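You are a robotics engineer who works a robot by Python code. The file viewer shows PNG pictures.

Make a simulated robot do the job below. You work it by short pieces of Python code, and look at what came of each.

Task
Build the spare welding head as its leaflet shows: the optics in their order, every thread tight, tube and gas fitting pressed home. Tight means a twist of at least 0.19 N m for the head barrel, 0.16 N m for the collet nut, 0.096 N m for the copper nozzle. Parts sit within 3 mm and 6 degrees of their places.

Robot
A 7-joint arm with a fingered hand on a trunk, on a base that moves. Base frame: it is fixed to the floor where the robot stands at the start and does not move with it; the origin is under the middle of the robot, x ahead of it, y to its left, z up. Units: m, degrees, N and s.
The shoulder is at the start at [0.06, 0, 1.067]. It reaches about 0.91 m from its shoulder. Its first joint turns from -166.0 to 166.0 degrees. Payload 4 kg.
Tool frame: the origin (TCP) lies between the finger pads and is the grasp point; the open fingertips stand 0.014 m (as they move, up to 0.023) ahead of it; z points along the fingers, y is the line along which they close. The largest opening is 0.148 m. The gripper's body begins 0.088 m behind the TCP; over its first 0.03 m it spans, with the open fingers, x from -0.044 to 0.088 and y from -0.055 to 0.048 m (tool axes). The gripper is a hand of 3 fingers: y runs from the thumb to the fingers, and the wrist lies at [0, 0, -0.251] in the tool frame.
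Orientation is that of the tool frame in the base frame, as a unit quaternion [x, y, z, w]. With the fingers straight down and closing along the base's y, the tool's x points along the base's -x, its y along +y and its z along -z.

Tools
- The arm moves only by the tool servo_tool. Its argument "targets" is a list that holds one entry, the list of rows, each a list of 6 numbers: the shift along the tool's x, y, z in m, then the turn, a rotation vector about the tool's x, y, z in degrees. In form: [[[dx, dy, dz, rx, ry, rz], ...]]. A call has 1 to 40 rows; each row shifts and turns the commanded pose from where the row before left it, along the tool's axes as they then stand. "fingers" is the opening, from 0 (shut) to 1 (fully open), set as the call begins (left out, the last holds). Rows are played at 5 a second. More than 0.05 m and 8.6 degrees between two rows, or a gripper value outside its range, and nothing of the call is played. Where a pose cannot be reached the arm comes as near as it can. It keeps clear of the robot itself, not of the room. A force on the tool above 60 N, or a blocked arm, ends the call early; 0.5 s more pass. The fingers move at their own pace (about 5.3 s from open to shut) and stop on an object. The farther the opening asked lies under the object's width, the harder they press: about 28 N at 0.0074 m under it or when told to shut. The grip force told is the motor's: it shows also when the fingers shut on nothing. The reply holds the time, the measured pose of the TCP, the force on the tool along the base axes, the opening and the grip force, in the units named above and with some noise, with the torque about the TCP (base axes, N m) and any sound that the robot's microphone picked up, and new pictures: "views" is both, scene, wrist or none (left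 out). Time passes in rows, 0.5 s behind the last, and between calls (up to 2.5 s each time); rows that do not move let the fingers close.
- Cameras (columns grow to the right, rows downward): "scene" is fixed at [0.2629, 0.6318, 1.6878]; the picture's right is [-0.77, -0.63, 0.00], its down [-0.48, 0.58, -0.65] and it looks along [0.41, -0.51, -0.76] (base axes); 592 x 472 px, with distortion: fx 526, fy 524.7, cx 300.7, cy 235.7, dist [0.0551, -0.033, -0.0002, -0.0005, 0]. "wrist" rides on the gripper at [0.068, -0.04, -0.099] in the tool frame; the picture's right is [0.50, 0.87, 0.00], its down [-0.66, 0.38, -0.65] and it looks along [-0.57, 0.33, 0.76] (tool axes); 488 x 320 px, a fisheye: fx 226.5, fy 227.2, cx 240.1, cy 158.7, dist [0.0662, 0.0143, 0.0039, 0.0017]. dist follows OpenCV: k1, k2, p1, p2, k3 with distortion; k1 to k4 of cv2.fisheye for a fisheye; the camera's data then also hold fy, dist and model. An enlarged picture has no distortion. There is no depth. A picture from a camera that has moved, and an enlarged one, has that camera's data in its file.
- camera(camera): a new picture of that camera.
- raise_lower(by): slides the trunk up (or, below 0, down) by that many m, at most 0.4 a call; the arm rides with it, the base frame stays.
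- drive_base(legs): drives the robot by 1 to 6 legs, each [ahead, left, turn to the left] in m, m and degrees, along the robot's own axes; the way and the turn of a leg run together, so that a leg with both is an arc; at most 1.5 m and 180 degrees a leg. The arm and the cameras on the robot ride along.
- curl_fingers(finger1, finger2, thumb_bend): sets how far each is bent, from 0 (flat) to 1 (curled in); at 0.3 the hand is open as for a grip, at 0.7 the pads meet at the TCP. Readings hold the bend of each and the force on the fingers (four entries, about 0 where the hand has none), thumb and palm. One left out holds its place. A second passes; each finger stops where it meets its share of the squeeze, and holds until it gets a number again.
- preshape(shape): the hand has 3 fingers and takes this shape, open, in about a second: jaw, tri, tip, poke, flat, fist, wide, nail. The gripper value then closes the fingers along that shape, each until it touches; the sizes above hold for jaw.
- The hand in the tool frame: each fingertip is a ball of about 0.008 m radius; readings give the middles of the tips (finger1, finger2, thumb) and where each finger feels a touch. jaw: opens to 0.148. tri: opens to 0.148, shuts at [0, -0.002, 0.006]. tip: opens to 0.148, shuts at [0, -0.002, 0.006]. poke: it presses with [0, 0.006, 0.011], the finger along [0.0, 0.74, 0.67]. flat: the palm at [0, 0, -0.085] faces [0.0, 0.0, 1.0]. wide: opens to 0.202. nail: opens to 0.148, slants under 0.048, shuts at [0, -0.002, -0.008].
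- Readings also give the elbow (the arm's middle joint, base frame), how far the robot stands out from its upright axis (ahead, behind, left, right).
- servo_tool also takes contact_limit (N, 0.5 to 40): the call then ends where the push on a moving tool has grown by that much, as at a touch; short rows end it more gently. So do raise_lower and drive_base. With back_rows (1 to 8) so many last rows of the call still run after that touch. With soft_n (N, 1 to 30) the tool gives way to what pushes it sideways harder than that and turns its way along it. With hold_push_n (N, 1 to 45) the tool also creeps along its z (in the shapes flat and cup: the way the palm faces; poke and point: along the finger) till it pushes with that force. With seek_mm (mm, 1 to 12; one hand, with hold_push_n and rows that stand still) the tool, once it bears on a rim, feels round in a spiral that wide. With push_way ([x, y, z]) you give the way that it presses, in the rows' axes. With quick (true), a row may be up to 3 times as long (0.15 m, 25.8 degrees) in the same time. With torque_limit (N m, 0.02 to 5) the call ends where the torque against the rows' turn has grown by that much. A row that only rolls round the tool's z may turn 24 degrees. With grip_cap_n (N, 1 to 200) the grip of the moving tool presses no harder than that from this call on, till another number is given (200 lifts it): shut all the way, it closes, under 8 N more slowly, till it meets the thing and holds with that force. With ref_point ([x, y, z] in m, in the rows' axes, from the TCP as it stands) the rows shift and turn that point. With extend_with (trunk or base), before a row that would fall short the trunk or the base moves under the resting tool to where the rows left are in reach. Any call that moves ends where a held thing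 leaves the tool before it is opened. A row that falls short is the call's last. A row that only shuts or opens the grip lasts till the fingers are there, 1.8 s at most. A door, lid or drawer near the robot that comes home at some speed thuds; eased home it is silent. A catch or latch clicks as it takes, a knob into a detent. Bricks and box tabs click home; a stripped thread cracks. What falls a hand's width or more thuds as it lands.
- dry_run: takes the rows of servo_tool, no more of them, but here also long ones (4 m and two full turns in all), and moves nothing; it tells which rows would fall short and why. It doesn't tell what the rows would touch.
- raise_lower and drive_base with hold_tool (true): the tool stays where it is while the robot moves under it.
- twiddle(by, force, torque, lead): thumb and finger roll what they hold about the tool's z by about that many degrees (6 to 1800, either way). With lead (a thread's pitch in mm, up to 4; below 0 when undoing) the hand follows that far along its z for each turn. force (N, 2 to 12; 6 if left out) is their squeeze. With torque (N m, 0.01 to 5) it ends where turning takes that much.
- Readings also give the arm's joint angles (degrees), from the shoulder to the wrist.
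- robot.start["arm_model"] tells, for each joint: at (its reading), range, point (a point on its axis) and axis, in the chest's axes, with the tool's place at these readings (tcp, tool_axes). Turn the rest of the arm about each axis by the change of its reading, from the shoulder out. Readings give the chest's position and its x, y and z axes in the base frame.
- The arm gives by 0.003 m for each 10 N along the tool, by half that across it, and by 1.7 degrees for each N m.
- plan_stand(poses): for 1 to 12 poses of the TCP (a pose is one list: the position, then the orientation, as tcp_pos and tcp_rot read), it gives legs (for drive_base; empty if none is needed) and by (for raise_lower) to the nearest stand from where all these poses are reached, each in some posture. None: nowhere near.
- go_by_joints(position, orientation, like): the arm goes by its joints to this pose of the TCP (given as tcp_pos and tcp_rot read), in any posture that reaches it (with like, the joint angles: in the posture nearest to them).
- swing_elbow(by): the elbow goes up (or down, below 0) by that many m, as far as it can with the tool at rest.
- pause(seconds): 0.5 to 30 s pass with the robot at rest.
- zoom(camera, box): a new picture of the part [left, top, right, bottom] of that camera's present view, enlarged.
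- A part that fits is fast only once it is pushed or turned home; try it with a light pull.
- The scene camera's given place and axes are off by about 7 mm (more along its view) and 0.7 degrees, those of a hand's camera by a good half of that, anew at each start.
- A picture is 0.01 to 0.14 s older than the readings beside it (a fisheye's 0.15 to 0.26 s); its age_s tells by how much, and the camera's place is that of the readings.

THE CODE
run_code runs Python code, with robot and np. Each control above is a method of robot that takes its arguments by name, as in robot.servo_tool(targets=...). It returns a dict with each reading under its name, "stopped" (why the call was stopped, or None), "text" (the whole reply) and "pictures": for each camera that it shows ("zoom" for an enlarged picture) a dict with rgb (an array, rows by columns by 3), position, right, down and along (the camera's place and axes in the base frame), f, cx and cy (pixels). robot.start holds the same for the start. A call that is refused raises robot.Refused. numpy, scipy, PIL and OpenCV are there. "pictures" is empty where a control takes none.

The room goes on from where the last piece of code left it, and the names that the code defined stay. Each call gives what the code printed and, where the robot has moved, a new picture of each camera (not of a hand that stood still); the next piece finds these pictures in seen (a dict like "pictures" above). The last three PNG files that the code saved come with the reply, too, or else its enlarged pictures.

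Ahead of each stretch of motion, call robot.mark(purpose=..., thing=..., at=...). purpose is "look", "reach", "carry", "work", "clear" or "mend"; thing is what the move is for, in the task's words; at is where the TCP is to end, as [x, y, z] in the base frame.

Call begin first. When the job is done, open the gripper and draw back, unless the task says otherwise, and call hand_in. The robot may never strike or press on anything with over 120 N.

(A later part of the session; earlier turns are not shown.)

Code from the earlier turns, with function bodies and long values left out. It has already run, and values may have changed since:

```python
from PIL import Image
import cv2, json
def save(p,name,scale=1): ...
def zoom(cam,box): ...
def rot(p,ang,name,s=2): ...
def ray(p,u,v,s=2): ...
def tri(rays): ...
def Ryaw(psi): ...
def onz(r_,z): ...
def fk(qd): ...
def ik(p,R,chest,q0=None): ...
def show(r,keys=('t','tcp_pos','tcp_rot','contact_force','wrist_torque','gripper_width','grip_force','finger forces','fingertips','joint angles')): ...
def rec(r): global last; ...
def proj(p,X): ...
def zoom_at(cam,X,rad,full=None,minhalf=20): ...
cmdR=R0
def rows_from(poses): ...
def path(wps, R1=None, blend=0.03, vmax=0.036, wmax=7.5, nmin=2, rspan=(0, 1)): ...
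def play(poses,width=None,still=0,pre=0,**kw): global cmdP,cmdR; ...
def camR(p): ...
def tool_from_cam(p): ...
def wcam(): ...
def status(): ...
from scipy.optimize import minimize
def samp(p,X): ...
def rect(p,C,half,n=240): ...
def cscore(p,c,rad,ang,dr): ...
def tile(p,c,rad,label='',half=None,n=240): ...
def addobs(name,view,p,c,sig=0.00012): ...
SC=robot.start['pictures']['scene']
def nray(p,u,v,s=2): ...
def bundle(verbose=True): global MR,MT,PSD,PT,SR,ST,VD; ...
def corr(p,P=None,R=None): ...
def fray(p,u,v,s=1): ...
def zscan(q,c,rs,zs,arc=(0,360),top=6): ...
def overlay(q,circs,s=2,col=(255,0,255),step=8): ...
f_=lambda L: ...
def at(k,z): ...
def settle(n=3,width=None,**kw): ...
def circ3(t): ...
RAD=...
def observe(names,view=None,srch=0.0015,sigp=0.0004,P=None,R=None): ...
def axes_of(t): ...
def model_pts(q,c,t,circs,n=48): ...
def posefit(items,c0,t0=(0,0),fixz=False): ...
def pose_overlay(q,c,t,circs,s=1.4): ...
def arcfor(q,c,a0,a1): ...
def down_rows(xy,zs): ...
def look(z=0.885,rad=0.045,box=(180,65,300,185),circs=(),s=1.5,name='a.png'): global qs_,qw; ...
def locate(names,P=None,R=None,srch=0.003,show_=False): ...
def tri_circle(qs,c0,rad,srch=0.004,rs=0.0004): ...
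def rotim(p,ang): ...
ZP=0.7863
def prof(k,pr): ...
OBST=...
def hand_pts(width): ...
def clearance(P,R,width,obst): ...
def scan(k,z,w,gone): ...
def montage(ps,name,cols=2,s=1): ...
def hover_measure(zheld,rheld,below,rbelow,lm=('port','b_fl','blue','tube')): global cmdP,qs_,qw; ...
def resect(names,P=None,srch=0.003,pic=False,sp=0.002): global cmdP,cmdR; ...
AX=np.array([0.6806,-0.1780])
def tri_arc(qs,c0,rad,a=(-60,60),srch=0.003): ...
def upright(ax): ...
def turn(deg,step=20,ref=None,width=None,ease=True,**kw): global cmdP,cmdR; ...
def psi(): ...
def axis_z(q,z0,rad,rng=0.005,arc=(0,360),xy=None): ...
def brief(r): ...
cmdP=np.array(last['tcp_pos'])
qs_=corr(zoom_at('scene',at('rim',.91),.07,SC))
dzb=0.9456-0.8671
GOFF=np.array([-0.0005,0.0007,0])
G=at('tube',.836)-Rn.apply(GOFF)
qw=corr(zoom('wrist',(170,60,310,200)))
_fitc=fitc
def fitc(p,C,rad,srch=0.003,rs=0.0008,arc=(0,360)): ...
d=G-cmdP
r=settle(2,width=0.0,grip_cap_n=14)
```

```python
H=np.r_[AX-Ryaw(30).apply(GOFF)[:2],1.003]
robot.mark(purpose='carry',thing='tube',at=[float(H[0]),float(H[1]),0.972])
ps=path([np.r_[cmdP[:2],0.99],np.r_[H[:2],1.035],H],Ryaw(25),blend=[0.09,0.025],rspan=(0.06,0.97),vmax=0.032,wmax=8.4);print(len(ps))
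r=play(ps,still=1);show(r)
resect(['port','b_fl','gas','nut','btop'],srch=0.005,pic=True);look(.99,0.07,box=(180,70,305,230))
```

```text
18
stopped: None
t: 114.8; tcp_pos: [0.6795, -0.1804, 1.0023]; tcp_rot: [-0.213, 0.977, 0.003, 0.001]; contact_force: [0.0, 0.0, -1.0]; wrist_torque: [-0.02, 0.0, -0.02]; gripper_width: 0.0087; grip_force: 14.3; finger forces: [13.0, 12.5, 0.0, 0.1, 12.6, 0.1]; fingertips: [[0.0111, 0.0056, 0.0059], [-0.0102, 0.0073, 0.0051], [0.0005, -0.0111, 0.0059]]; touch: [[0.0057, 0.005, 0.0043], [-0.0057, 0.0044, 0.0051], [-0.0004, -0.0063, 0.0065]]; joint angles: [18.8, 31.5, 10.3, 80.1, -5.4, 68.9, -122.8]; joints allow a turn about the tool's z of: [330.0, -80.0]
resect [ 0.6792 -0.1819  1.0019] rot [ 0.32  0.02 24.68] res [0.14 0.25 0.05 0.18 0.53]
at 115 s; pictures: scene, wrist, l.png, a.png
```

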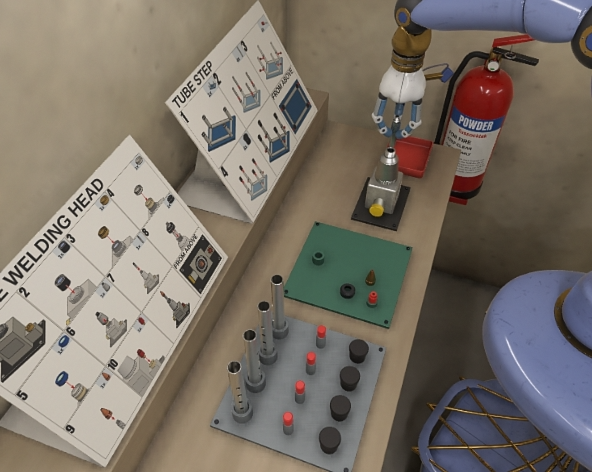

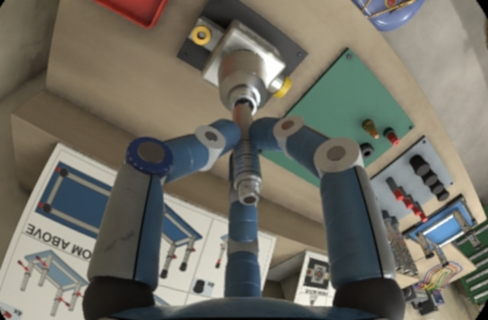

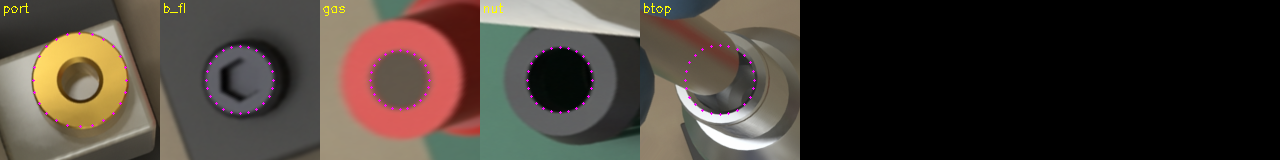

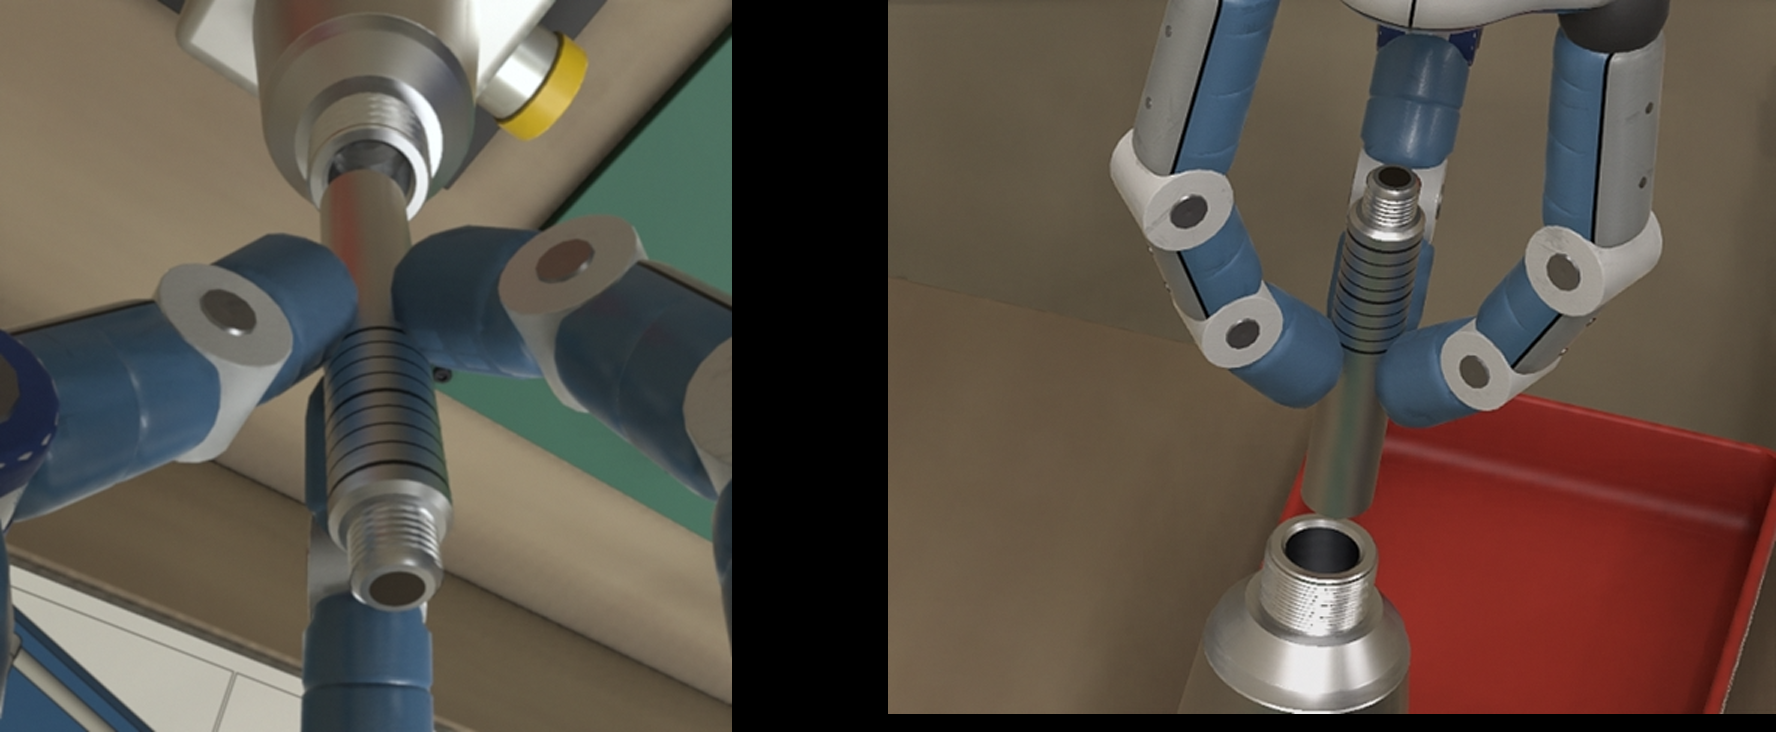

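```python
def sil_pts(q,a,b,rad,ts):
    ax=(b-a)/np.linalg.norm(b-a);C=a+np.outer(ts,ax);v=q['position']-C;v-=np.outer(v@ax,ax);D=np.linalg.norm(v,axis=1)[:,None];v/=D;w=np.cross(ax,v);k=rad/D
    E=np.vstack([v*k+w*np.sqrt(1-k*k),v*k-w*np.sqrt(1-k*k)]);return np.vstack([C,C])+rad*E,E
def fit_bottom(qs,top,b0,rad,tss,srch=0.004):
    def sc(d):
        s=0
        for q,ts in zip(qs,tss):
            X,E=sil_pts(q,b0+np.r_[d,0],top,rad,ts);dr=max(.00025,.8*np.linalg.norm(b0-q['position'])/q['f'])
            s+=np.sqrt(np.linalg.norm(samp(q,X+E*dr)-samp(q,X-E*dr),axis=-1)+2).mean()
        return -s
    g=np.arange(-srch,srch,.0003);d0=min(([a,b] for a in g for b in g),key=sc)
    o=minimize(lambda x:sc(x/1000),np.array(d0)*1000,method='Nelder-Mead',options=dict(initial_simplex=np.array(d0)*1000+[[0,0],[.15,0],[0,.15]]));return b0+np.r_[o.x/1000,0]
def draw(q,Xs,s=1.5):
    im=cv2.resize(q['rgb'].astype(np.uint8),None,fx=s,fy=s,interpolation=cv2.INTER_CUBIC)
    for u,v in proj(q,np.vstack(Xs)): cv2.circle(im,(int(round((u+.5)*s-.5)),int(round((v+.5)*s-.5))),1,(255,0,255),-1)
    return im
def ring(c,rad,n=30): a=np.linspace(0,2*np.pi,n,endpoint=False);return c+rad*np.c_[np.cos(a),np.sin(a),0*a]
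t0,e=tri([ray(qw,397,588,1.5),ray(qs_,507,177,1.5)]);print(t0,e)
top,e,t1=tri_circle([qw,qs_],t0,.00295,0.0015,0.0002);print('top',top,e)
qw2=corr(zoom('wrist',(213,75,273,135)));qs2=corr(zoom_at('scene',at('rim',.96),.035,SC))
b0,e=tri([ray(qw,364,207,1.5),ray(qs_,450,495,1.5)]);print(b0,e)
b1,e,t2=tri_arc([qw2,qs2],b0,.007,(-85,85),0.002);print('bottom arc',b1,e)
tss=[np.linspace(.002,.012,12),np.linspace(.002,.022,20)]
bot=fit_bottom([qw2,qs2],top,b1,.007,tss,0.002);print('bottom',bot,np.linalg.norm(top-bot))
hole,e,t3=tri_arc([qw2,qs2],PT['btop'],.0073,(-100,100),0.001);print('hole',hole,e)
montage([draw(q,[sil_pts(q,bot,top,.007,ts)[0],ring(bot,.007),ring(PT['btop'],.0073),ring(PT['btop']+[0,0,.0008],.0105)]) for q,ts in zip((qw2,qs2),tss)],'a.png',2)
```

```text
[ 0.6789 -0.1779  1.0352] [0.3, 0.3]
top [ 0.6789 -0.1778  1.0352] [0.3, 0.3]
[ 0.6805 -0.1808  0.9579] [0.4, 0.4]
bottom arc [ 0.6807 -0.1807  0.9578] [0.3, 0.3]
bottom [ 0.6807 -0.1802  0.9578] 0.07746473939075663
hole [ 0.6802 -0.1784  0.9456] [0.6, 0.6]
at 115 s; pictures: a.png
```

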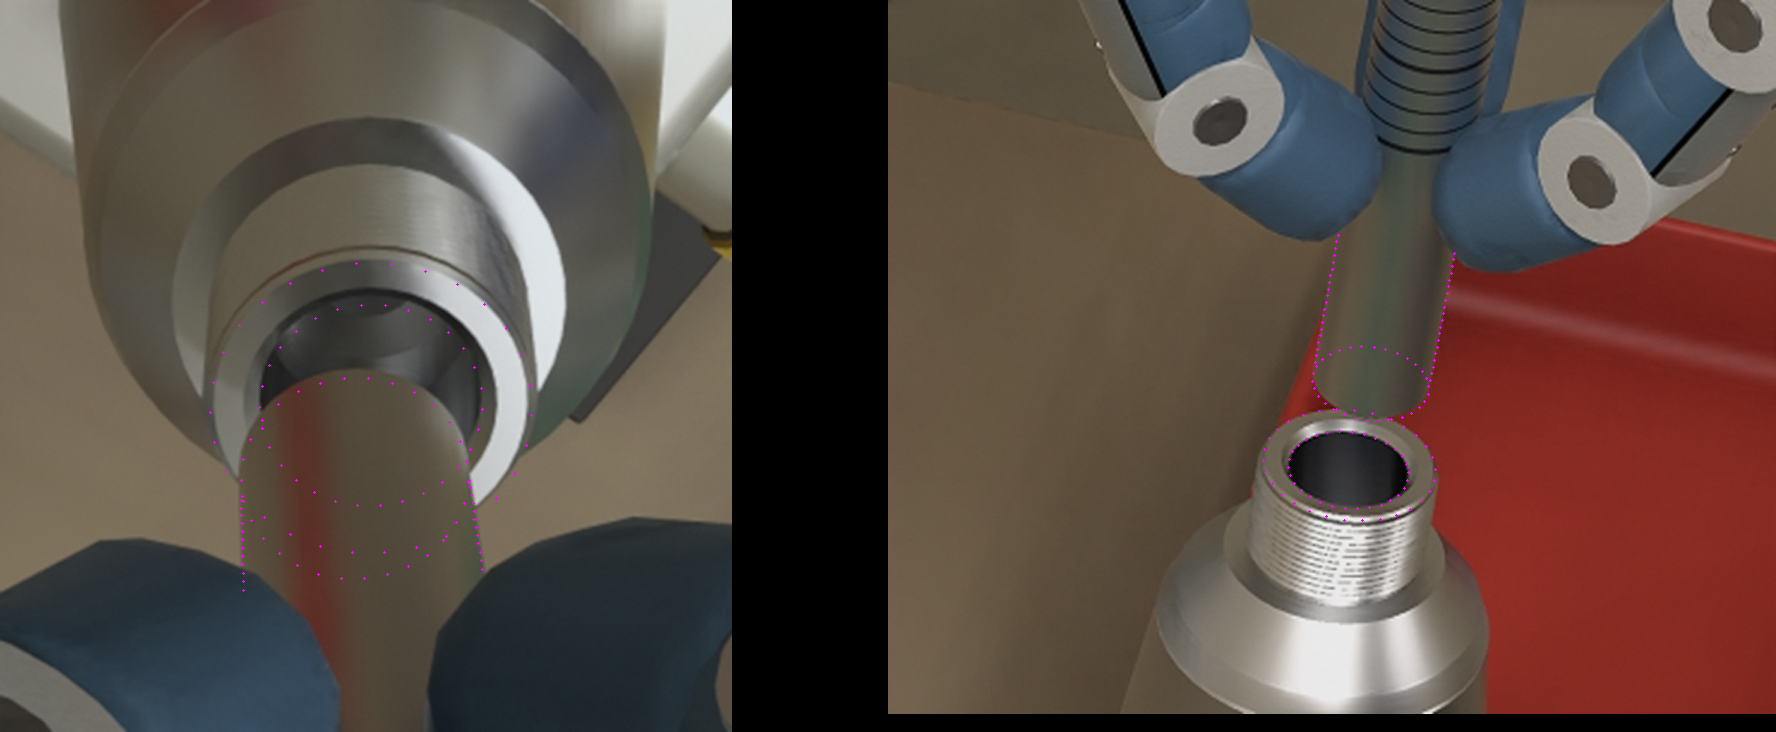

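```python
def aim(bot,top,target):
    dR=upright(top-bot);return np.array(target)+dR.apply(cmdP-bot),dR*cmdR
bot=np.array([0.6807,-0.1804,0.9575]);HOLE=np.array([0.6806,-0.1783])
botT,topT=cmdR.inv().apply(bot-cmdP),cmdR.inv().apply(top-cmdP)
P1,R1=aim(bot,top,np.r_[HOLE,0.9495])
r=play(path([P1],R1,nmin=4),still=1);brief(r)
def tube_meas(name='a.png'):
    global top,bot
    resect(['port','b_fl','gas','nozzle'],cmdP,srch=0.004)
    qw=corr(zoom('wrist',(180,70,305,230)));qs_=corr(zoom_at('scene',at('rim',.985),.07,SC))
    top,e,t1=tri_circle([qw,qs_],cmdP+cmdR.apply(topT),.00295,0.003,0.0002);print('top',top,e)
    qw2=corr(zoom('wrist',(213,75,273,135)));qs2=corr(zoom_at('scene',at('rim',.96),.035,SC))
    bot=fit_bottom([qw2,qs2],top,cmdP+cmdR.apply(botT),.007,tss,0.0012);print('bottom',bot,cmdP+cmdR.apply(botT))
    montage([draw(q,[sil_pts(q,bot,top,.007,ts)[0],ring(bot,.007),ring(np.r_[HOLE,.9460],.0108)]) for q,ts in zip((qw2,qs2),tss)],name,2)
tube_meas()
```

```text
{'t': 115.8, 'tcp_pos': [0.681, -0.1802, 0.9949], 'contact_force': [-0.5, 0.3, 0.0], 'wrist_torque': [-0.01, 0.0, -0.06], 'gripper_width': 0.0082, 'finger forces': [12.8, 12.3, 0.0, 0.0, 12.2, 0.0], 'joint angles': [19.6, 33.4, 10.7, 78.4, -4.3, 70.3, -123.6]} []
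resect [ 0.6816 -0.1818  0.9936] rot [ 2.25  0.81 24.69] res [0.18 0.1  0.12 0.11]
top [ 0.6814 -0.18    1.0276] [0.1, 0.1]
bottom [ 0.6813 -0.1801  0.9492] [ 0.6822 -0.1789  0.9492]
at 116 s; pictures: scene, wrist, a.png
```

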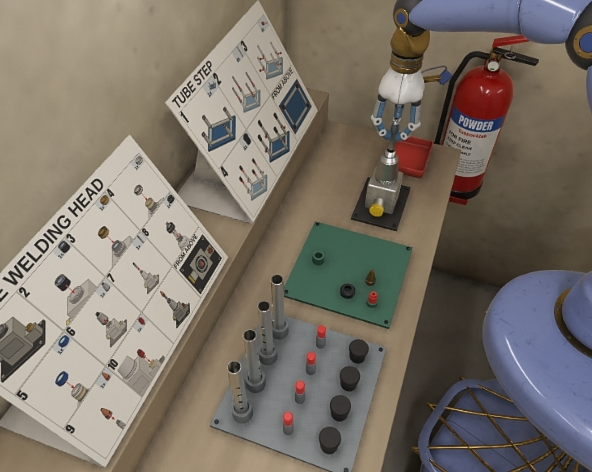

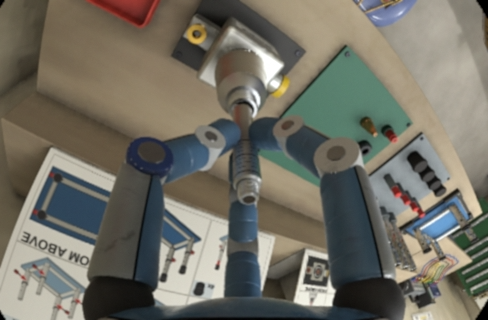

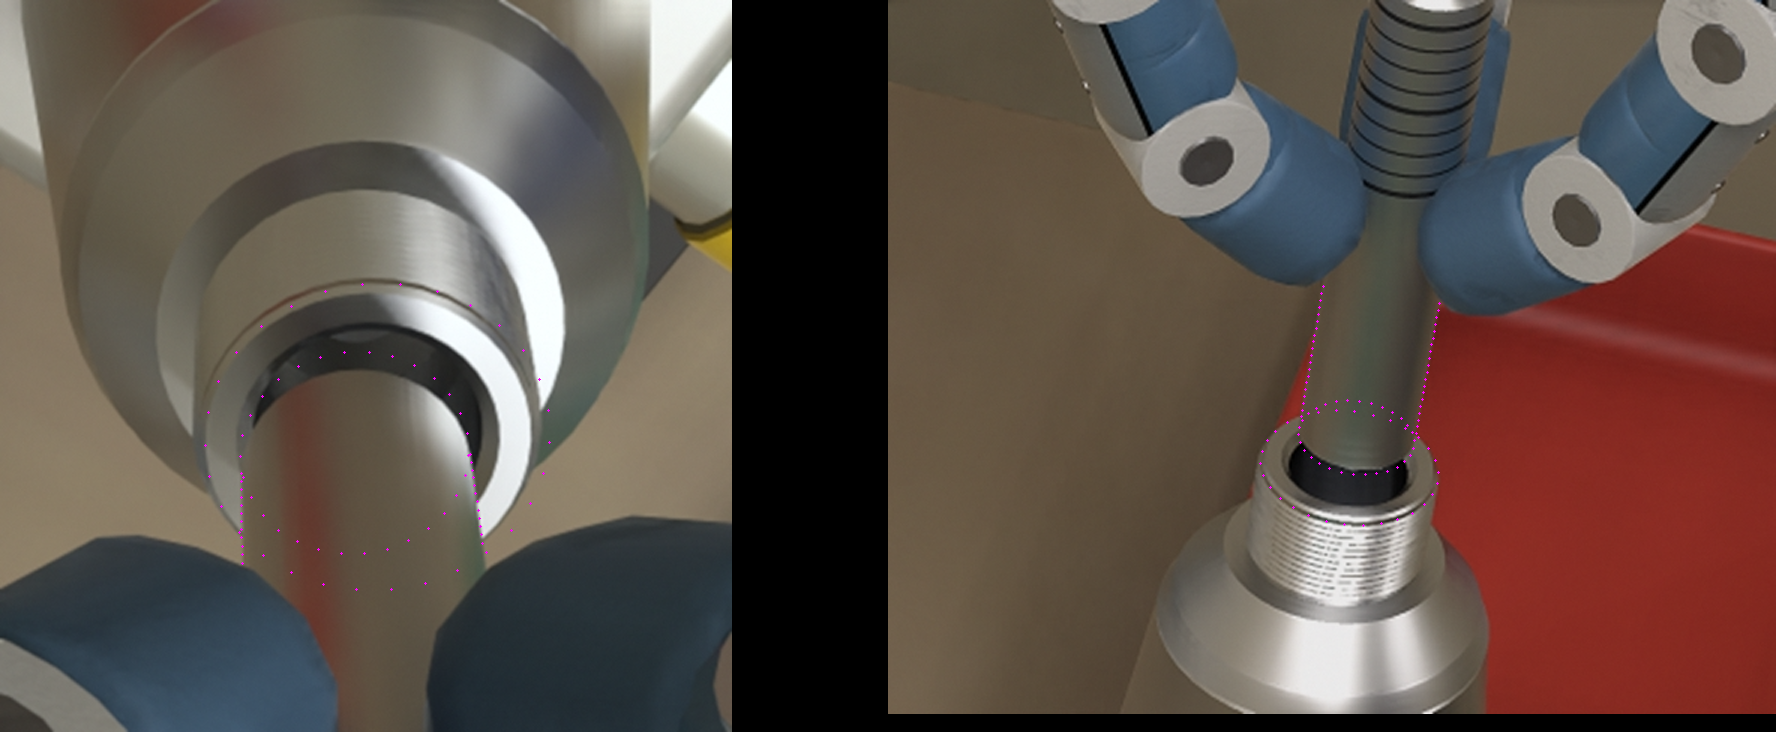

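```python
T=cmdP+[0.0002,0.0013,0];z0=cmdP[2]
r=play(down_rows(T,z0-np.array([.0005,.002,.004,.006,.008,.011,.014,.017,.020,.023,.026])),contact_limit=5);show(r)
resect(['port','b_fl','gas','nozzle'],srch=0.005);look(.975,0.06,box=(180,70,305,230))
top,e,t1=tri_circle([qw,qs_],cmdP+cmdR.apply(topT),.00295,0.003,0.0002);print('top',top,e)
```

```text
stopped: None
t: 118.4; tcp_pos: [0.6802, -0.179, 0.969]; tcp_rot: [-0.214, 0.977, 0.019, -0.007]; contact_force: [-1.0, -2.1, 4.0]; wrist_torque: [-0.03, 0.04, 0.02]; gripper_width: 0.0082; grip_force: 14.1; finger forces: [13.8, 12.3, 0.1, 0.0, 13.6, 0.0]; fingertips: [[0.0111, 0.0056, 0.0059], [-0.0102, 0.0073, 0.0051], [0.0005, -0.0111, 0.0059]]; touch: [[0.0054, 0.005, 0.0059], [-0.0057, 0.0047, 0.0047], [-0.0004, -0.0054, 0.0063]]; joint angles: [19.4, 34.8, 10.6, 80.7, -4.7, 66.7, -123.3]; joints allow a turn about the tool's z of: [330.0, -80.0]; heard: snap
resect [ 0.6811 -0.1797  0.9715] rot [ 2.17  0.83 24.66] res [0.04 0.06 0.02 0.06]
top [ 0.6811 -0.1768  1.005 ] [0.4, 0.4]
at 118 s; pictures: scene, wrist, a.png
```

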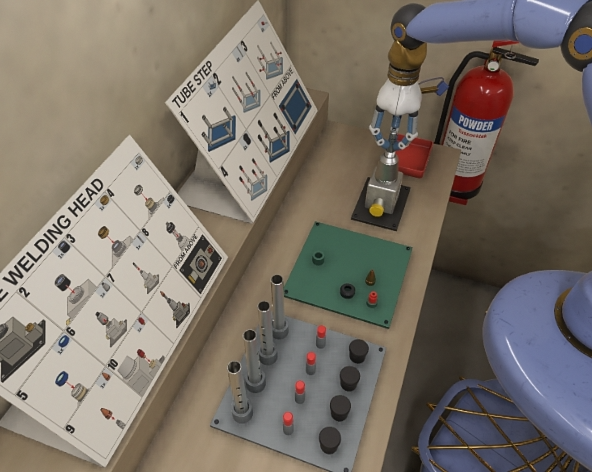

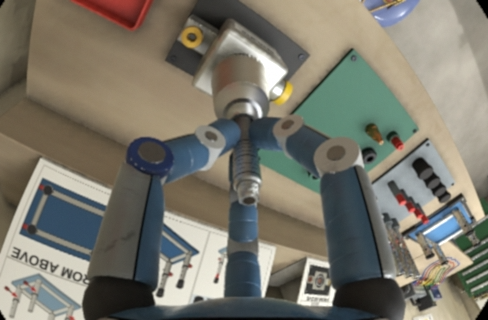

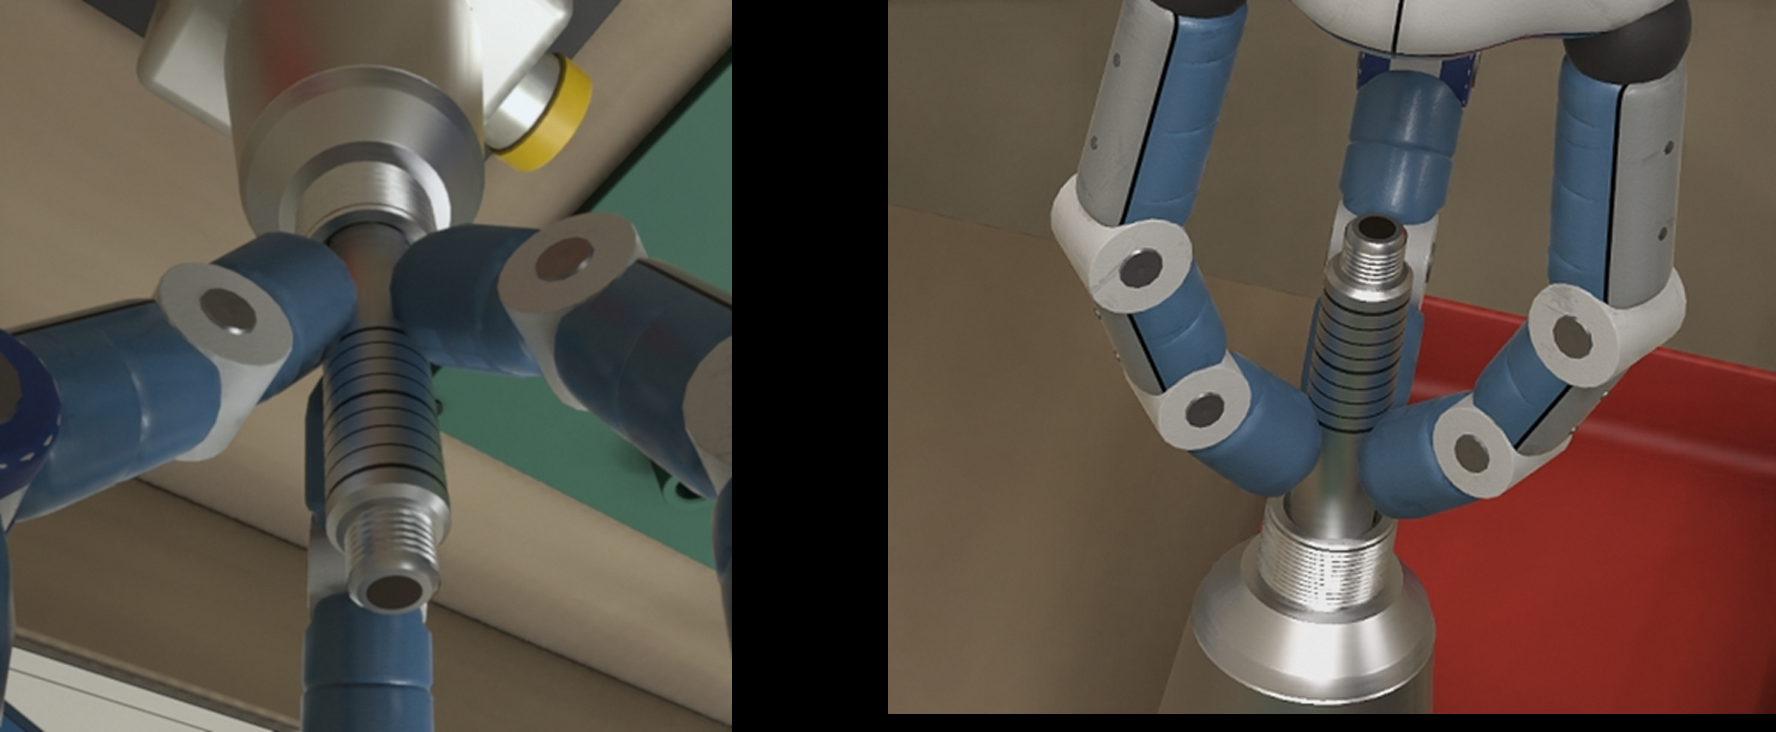

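```python
def brief(r): print({k:r.get(k) for k in('t','stopped','heard','tcp_pos','contact_force','mean force','wrist_torque','gripper_width','finger forces','joint angles') if r.get(k) is not None})
def tubetop():
    q=corr(zoom_at('scene',at('rim',.995),.035,SC));return axis_z(q,1.005,.00295,0.004,xy=HOLE)
print(tubetop())
robot.mark(purpose='work',thing='tube',at=[0.6808,-0.1805,0.969])
r=play([(cmdP+[-0.0002,-0.0005,-0.001],cmdR),(cmdP+[-0.0003,-0.0009,-0.0022],cmdR)],still=2);brief(r);print(tubetop())
F=r['mean force'][2];up=(F+2.5)*0.00033
r=play(down_rows(cmdP,cmdP[2]+np.array([.4,.75,1])*up),still=3);brief(r);print(tubetop())
```

```text
(1.0039, 0.8, 5.8)
{'t': 119.5, 'tcp_pos': [0.68, -0.1793, 0.9687], 'contact_force': [-0.5, -0.9, 7.3], 'mean force': [-0.61, -0.72, 7.44], 'wrist_torque': [-0.04, 0.0, 0.01], 'gripper_width': 0.0088, 'finger forces': [14.4, 13.5, 0.1, 0.0, 14.0, 0.1], 'joint angles': [19.5, 34.8, 10.6, 80.8, -4.7, 66.5, -123.4]}
(1.0042, 0.4, 5.8)
{'t': 120.8, 'tcp_pos': [0.68, -0.1794, 0.969], 'contact_force': [-0.4, -0.3, 2.0], 'mean force': [-0.36, -0.75, 1.16], 'wrist_torque': [0.01, 0.03, 0.03], 'gripper_width': 0.0092, 'finger forces': [14.4, 13.9, 0.0, 0.0, 13.5, 0.0], 'joint angles': [19.5, 34.7, 10.7, 80.7, -4.7, 66.7, -123.4]}
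(1.0042, 0.2, 5.9)
at 121 s; pictures: scene, wrist, 429_zoom.png, 431_zoom.png, 433_zoom.png
```

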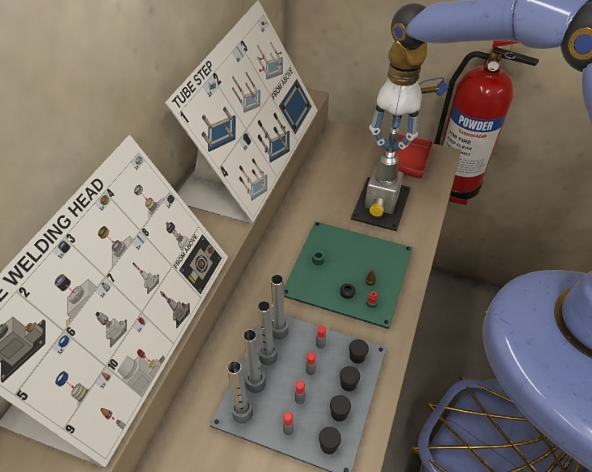

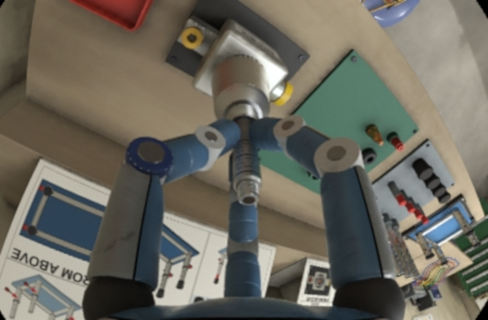

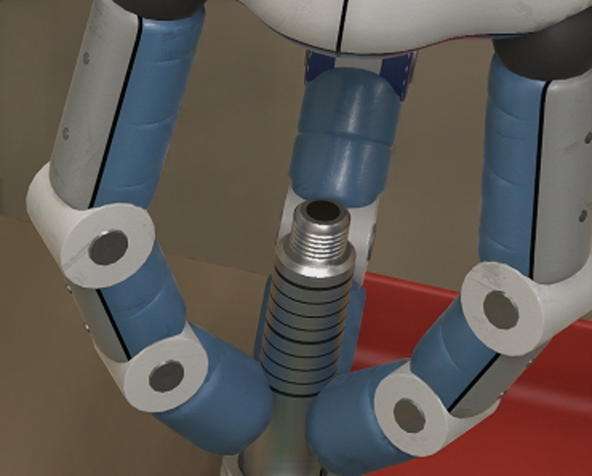

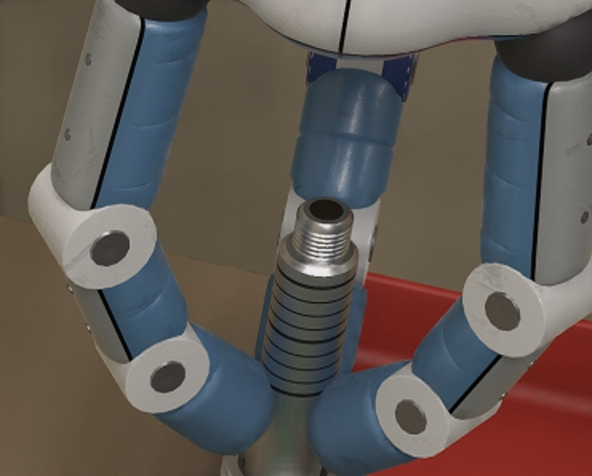

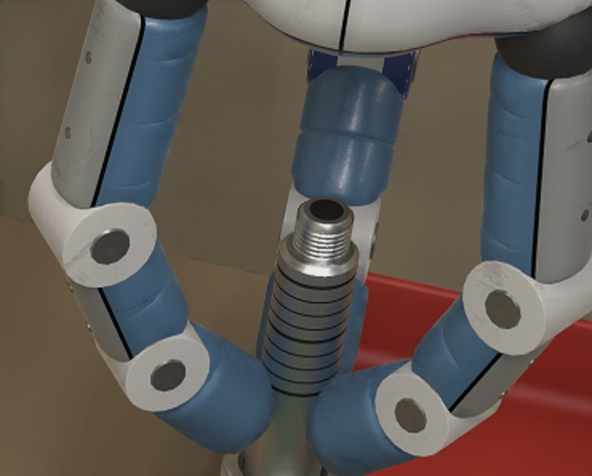

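```python
r=play(down_rows(cmdP,cmdP[2]+np.array([.0012,.0023])),still=3);brief(r);print(tubetop())
qn=corr(zoom_at('scene',(at('nut',.80)+at('nozzle',.80)+at('gas',.80))/3,.05,SC))
circs=[(at('nut',.7872),.016),(at('nut',.799),.016),(at('nut',.8035),.0125),(at('nozzle',.7872),.0103),(at('nozzle',.798),.0103),(at('nozzle',.8276),.003),(at('gas',.7972),.011),(at('gas',.7972),.008),(at('gas',.8155),.008),(at('gas',.8217),.006)]
Image.fromarray(overlay(qn,circs,2.4,step=10)).save('a.png')
```

```text
{'t': 121.9, 'tcp_pos': [0.6801, -0.1794, 0.9695], 'contact_force': [-0.7, -0.1, -4.8], 'mean force': [-1.13, -0.45, -4.58], 'wrist_torque': [-0.02, 0.02, 0.02], 'gripper_width': 0.0092, 'finger forces': [14.1, 13.1, 0.1, 0.1, 12.7, 0.0], 'joint angles': [19.5, 34.7, 10.7, 80.7, -4.7, 66.8, -123.4]}
(1.0043, 0.4, 5.9)
at 122 s; pictures: scene, wrist, a.png
```

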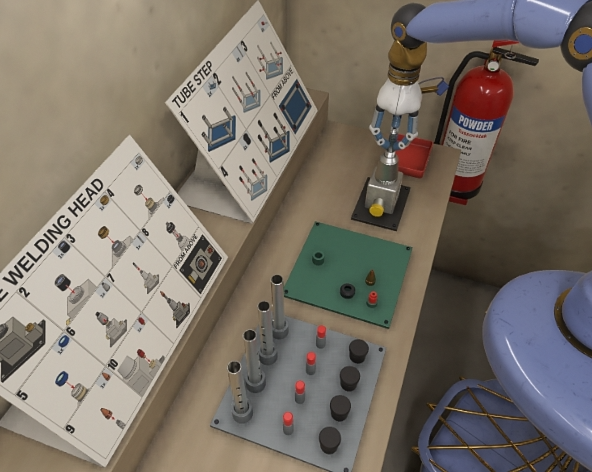

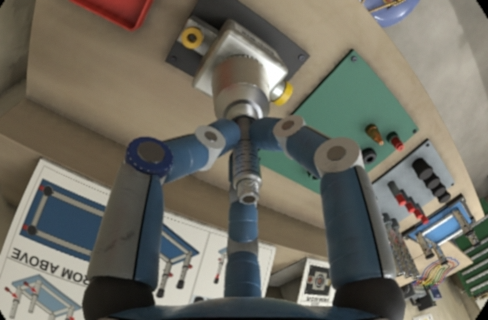

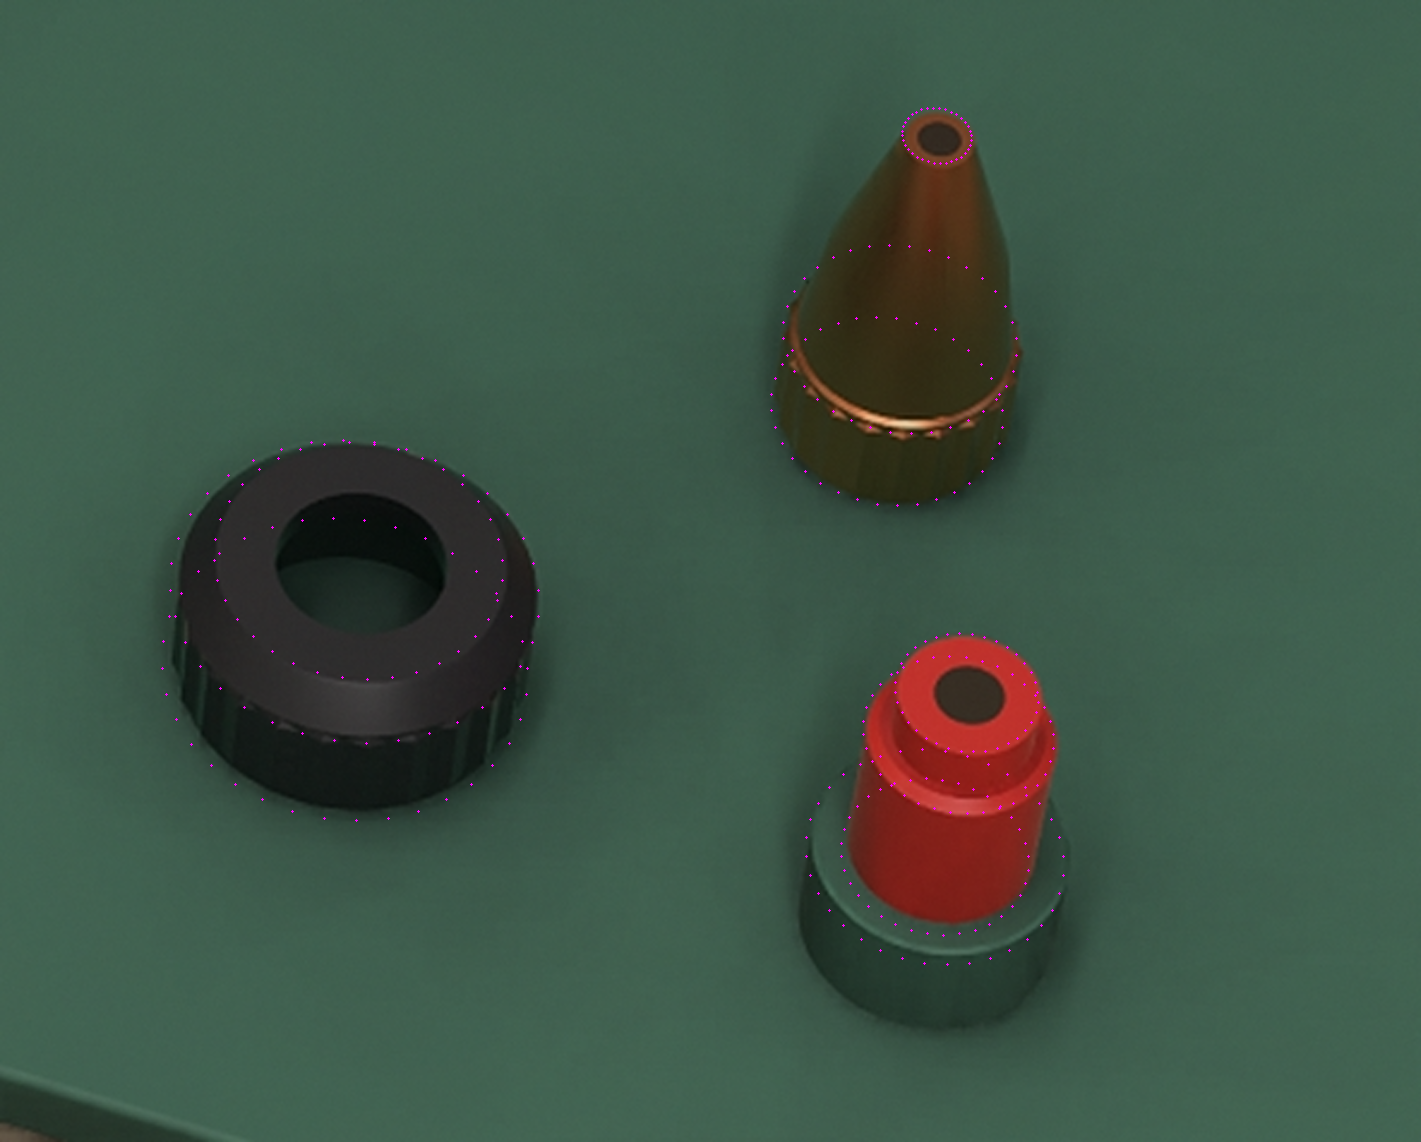

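```python
OBST['tube']=(OBST['tube'][0],np.array([(ZP,.0135),(.808,.0135)]))
OBST['head']=(AX,np.vstack([OBST['barrel'][1]+[dzb,0],[(.9457,.007),(1.005,.007)]]))
gone=['brass','white','blue','barrel']
scan('nut',.803,.040,gone+['nut']);scan('nozzle',.803,.030,gone+['nut','nozzle'])
robot.mark(purpose='clear',thing='tube',at=[0.6808,-0.179,1.04])
r=play(down_rows(cmdP,[cmdP[2]-0.0016]*2),width=0.024,still=1);brief(r)
resect(['port','b_fl','gas','nozzle'],srch=0.005)
ob={a:OBST[a] for a in('head','nut','nozzle','gas','leg','tube')}
ps=path([np.r_[AX,1.065],at('nut',0.93),at('nut',0.83)],Ryaw(11),blend=[0.03,0.06],rspan=(0.05,0.8),vmax=0.04);print(len(ps))
cl=[min(clearance(p,R,.028 if i<4 else .04,ob).values()) for i,(p,R) in enumerate(ps)];print(cl)
if min(cl)>0:
    robot.mark(purpose='reach',thing='collet nut',at=list(map(float,at('nut',.803))))
    r=play(ps,width=0.041);brief(r)
    resect(['nut','nozzle','s_bl'],srch=0.005,pic=True);look(at('nut',.81),0.06)
```

```text
nut [(-60, -1.4, 'gas'), (-50, 7.0, 'gas'), (-40, 1.6, 'nozzle'), (-30, -4.4, 'nozzle'), (-20, -7.8, 'nozzle'), (-10, -3.5, 'nozzle'), (0, 2.8, 'nozzle'), (10, 8.6, 'gas'), (20, 0.3, 'gas'), (30, -7.7, 'gas'), (40, -11.4, 'gas'), (50, -9.1, 'gas'), (60, -1.4, 'gas')]
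nozzle [(-60, 13.6, 'gas'), (-50, 6.0, 'gas'), (-40, -1.3, 'gas'), (-30, -7.2, 'gas'), (-20, -8.8, 'gas'), (-10, -4.6, 'gas'), (0, 2.2, 'gas'), (10, 9.7, 'gas'), (20, 16.5, 'gas'), (30, 22.3, 'gas'), (40, 25.2, 'gas'), (50, 19.4, 'gas'), (60, 13.6, 'gas')]
{'t': 123.0, 'tcp_pos': [0.6826, -0.1793, 0.9699], 'contact_force': [-0.5, -1.0, 0.1], 'mean force': [-0.95, -0.37, 0.49], 'wrist_torque': [-0.04, 0.01, -0.02], 'gripper_width': 0.0234, 'finger forces': [0.0, 0.0, 0.0, 0.1, 0.1, 0.1], 'joint angles': [19.5, 35.0, 10.7, 80.2, -4.7, 66.9, -123.4]}
resect [ 0.6827 -0.1808  0.9703] rot [ 2.37  0.8  24.7 ] res [0.02 0.06 0.04 0.04]
15
[3.6, 4.1, 21.8, 31.3, 25.6, 37.1, 63.9, 92.0, 124.5, 112.4, 93.5, 62.9, 32.3, 17.4, 12.6]
{'t': 126.5, 'tcp_pos': [0.5842, 0.091, 0.8296], 'contact_force': [-0.6, 0.3, -0.5], 'wrist_torque': [-0.04, 0.0, -0.03], 'gripper_width': 0.0401, 'finger forces': [0.0, 0.0, 0.1, 0.0, 0.0, 0.0], 'joint angles': [-13.4, 36.1, 10.6, 108.4, -10.6, 36.3, -70.5]}
resect [0.5844 0.0919 0.8298] rot [ 0.08 -0.12 11.51] res [0.39 0.26 0.76]
at 126 s; pictures: scene, wrist, l.png, a.png
```

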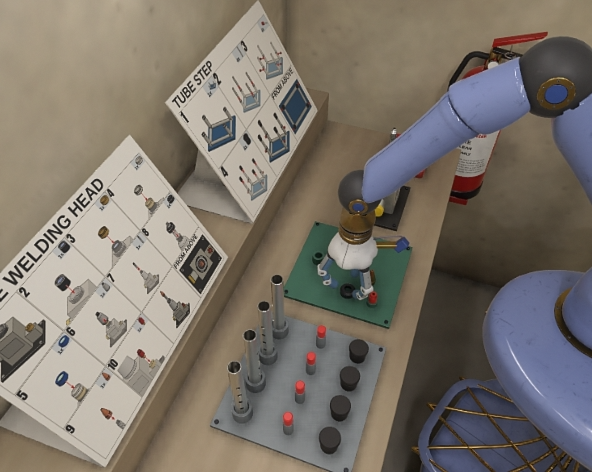

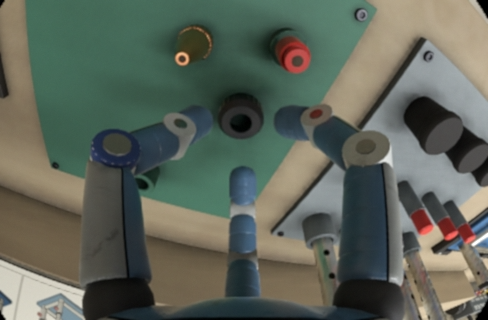

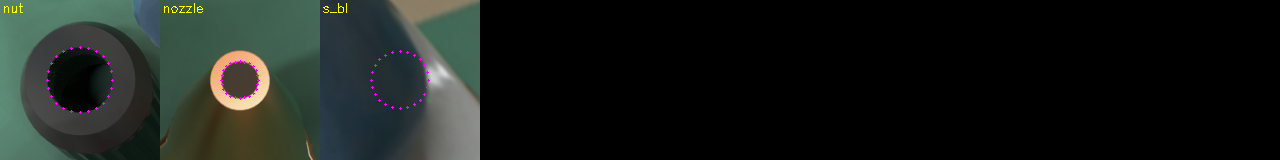

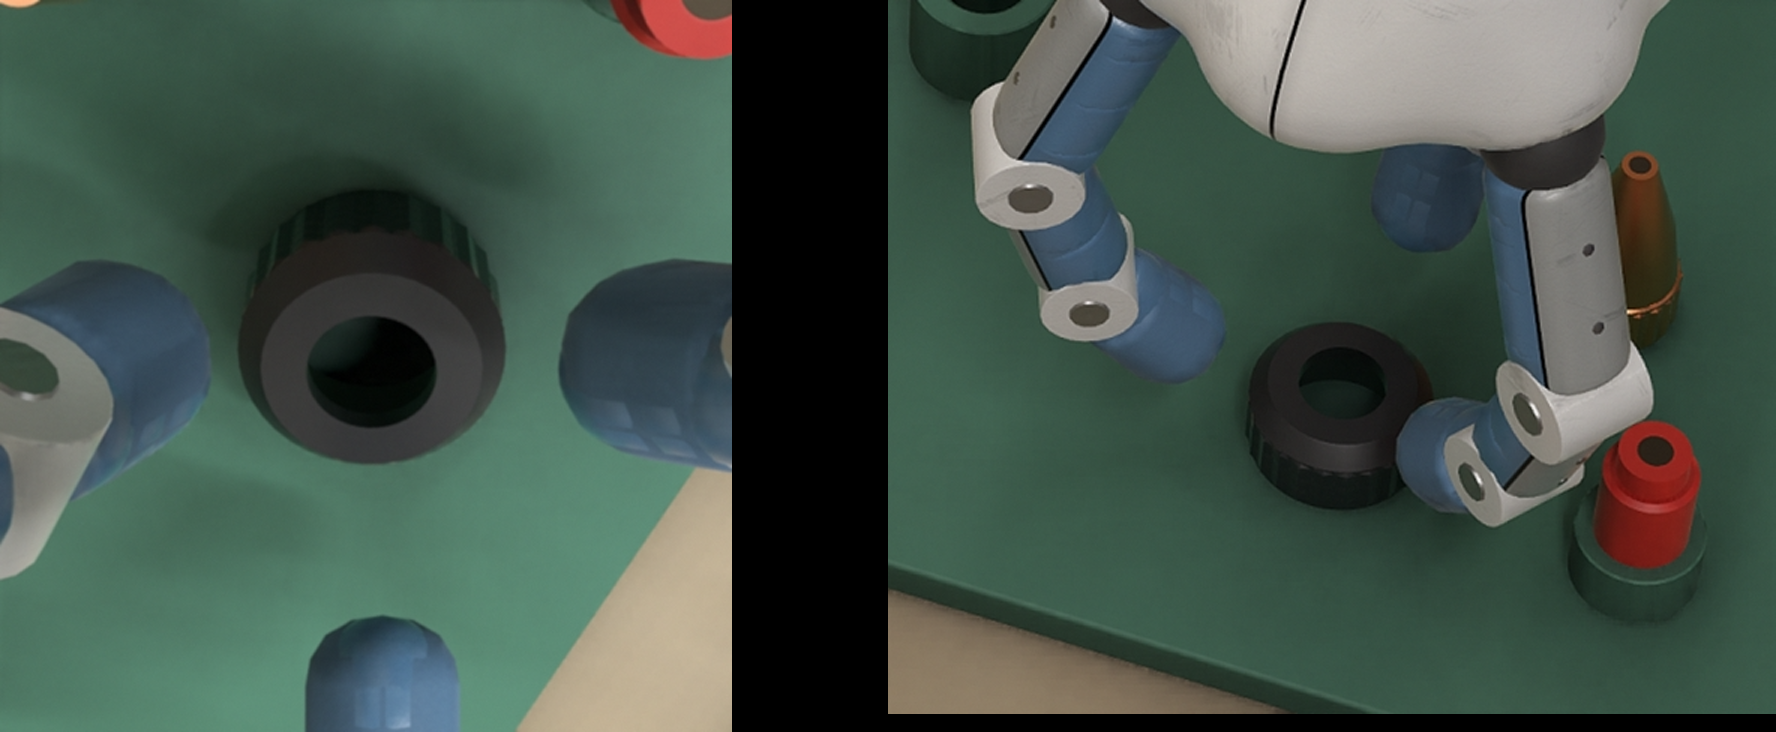

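```python
resect(['nut','nozzle','gas'],cmdP,srch=0.004)
G=at('nut',0)-cmdR.apply(GOFF);G=cmdP+(G-cmdP)*0.8
r=play(down_rows(G,[.826,.821,.816,.811,.807,.8045,.8025,.801,.7995]),contact_limit=2.5);brief(r)
r=settle(2,width=0.0,grip_cap_n=7);show(r)
resect(['nozzle','gas','s_br','s_fl'],np.r_[G[:2],.8035],srch=0.003,sp=0.001);look(at('nut',.80),name='b.png')
x,e,t1=tri_circle([qw,qs_],PT['nut'],.0074,0.003,0.0002);print('nut',x,e,(x-cmdP)*1000);nutT=cmdR.inv().apply(x-cmdP)
if min(r['finger forces'][0],r['finger forces'][1],r['finger forces'][4])>3:
    H=np.r_[HOLE-Ryaw(30).apply(nutT)[:2],1.034]
    robot.mark(purpose='carry',thing='collet nut',at=[float(H[0]),float(H[1]),0.957])
    ps=path([np.r_[cmdP[:2],0.95],np.r_[H[:2],1.075],H],Ryaw(30),blend=[0.08,0.03],rspan=(0.2,0.9),vmax=0.038);print(len(ps),[round(float(p[2]),3) for p,R in ps],[round(float(np.linalg.norm(p[:2]-AX)),3) for p,R in ps])
    r=play(ps,still=1);show(r)
    PT['ttop']=np.r_[HOLE,1.0043];RAD['ttop']=.00295
    resect(['port','b_fl','gas','nozzle'],srch=0.005);look(1.015,0.04)
```

```text
resect [0.5844 0.0916 0.8308] rot [ 0.08 -0.17 11.06] res [0.08 0.1  0.05]
{'t': 128.7, 'stopped': "stopped in row 8: the force on the tool changed by as much as was asked; the commanded pose now lies on the row's line, as far along as the tool got", 'tcp_pos': [0.5836, 0.092, 0.8031], 'contact_force': [-0.3, 1.3, 0.7], 'wrist_torque': [-0.03, 0.04, -0.01], 'gripper_width': 0.0409, 'finger forces': [0.4, 0.0, 0.0, 0.1, 0.7, 0.1], 'joint angles': [-14.0, 39.3, 9.8, 108.5, -11.5, 33.0, -69.7]}
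stopped: None
t: 130.0; tcp_pos: [0.5836, 0.092, 0.8027]; tcp_rot: [-0.096, 0.995, 0.001, 0.001]; contact_force: [-0.4, -0.6, -0.8]; mean force: [-0.28, -0.11, 0.95]; wrist_torque: [-0.02, 0.02, -0.03]; gripper_width: 0.028; grip_force: 7.0; finger forces: [5.5, 6.1, 0.1, 0.0, 6.0, 0.1]; fingertips: [[0.0171, 0.0106, 0.005], [-0.0191, 0.0103, 0.0051], [0.0013, -0.0198, 0.0061]]; touch: [[0.0134, 0.0092, 0.0058], [-0.0133, 0.009, 0.0053], [0.0003, -0.014, 0.0055]]; joint angles: [-14.0, 39.4, 9.8, 108.6, -11.5, 32.9, -69.7]; joints allow a turn about the tool's z of: [300.0, -140.0]
resect [0.5837 0.0911 0.8025] rot [ 0.07 -0.1  11.04] res [0.3  0.6  0.13 0.62]
nut [0.5848 0.0927 0.803 ] [0.1, 0.1] [1.0841 1.6526 0.5087]
15 [0.81, 0.832, 0.869, 0.906, 0.94, 0.966, 0.984, 0.999, 1.014, 1.028, 1.043, 1.058, 1.063, 1.041, 1.034] [0.286, 0.286, 0.286, 0.282, 0.266, 0.24, 0.208, 0.174, 0.14, 0.106, 0.072, 0.037, 0.003, 0.002, 0.002]
stopped: None
t: 133.7; tcp_pos: [0.6806, -0.1808, 1.035]; tcp_rot: [-0.26, 0.966, -0.001, -0.001]; contact_force: [-1.0, 0.0, 0.3]; wrist_torque: [0.02, -0.04, -0.02]; gripper_width: 0.0278; grip_force: 7.2; finger forces: [5.4, 6.1, 0.0, 0.1, 5.9, 0.0]; fingertips: [[0.0171, 0.0106, 0.005], [-0.0191, 0.0103, 0.0051], [0.0013, -0.0198, 0.0061]]; touch: [[0.0124, 0.0084, 0.005], [-0.0142, 0.0089, 0.0049], [-0.0011, -0.0138, 0.0049]]; joint angles: [19.5, 30.5, 11.8, 76.1, -6.3, 74.1, -127.7]; joints allow a turn about the tool's z of: [340.0, -50.0]
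resect [ 0.6805 -0.1817  1.0329] rot [-0.1   0.09 30.25] res [0.18 0.59 2.83 3.65]
at 134 s; pictures: scene, wrist, b.png, a.png
```

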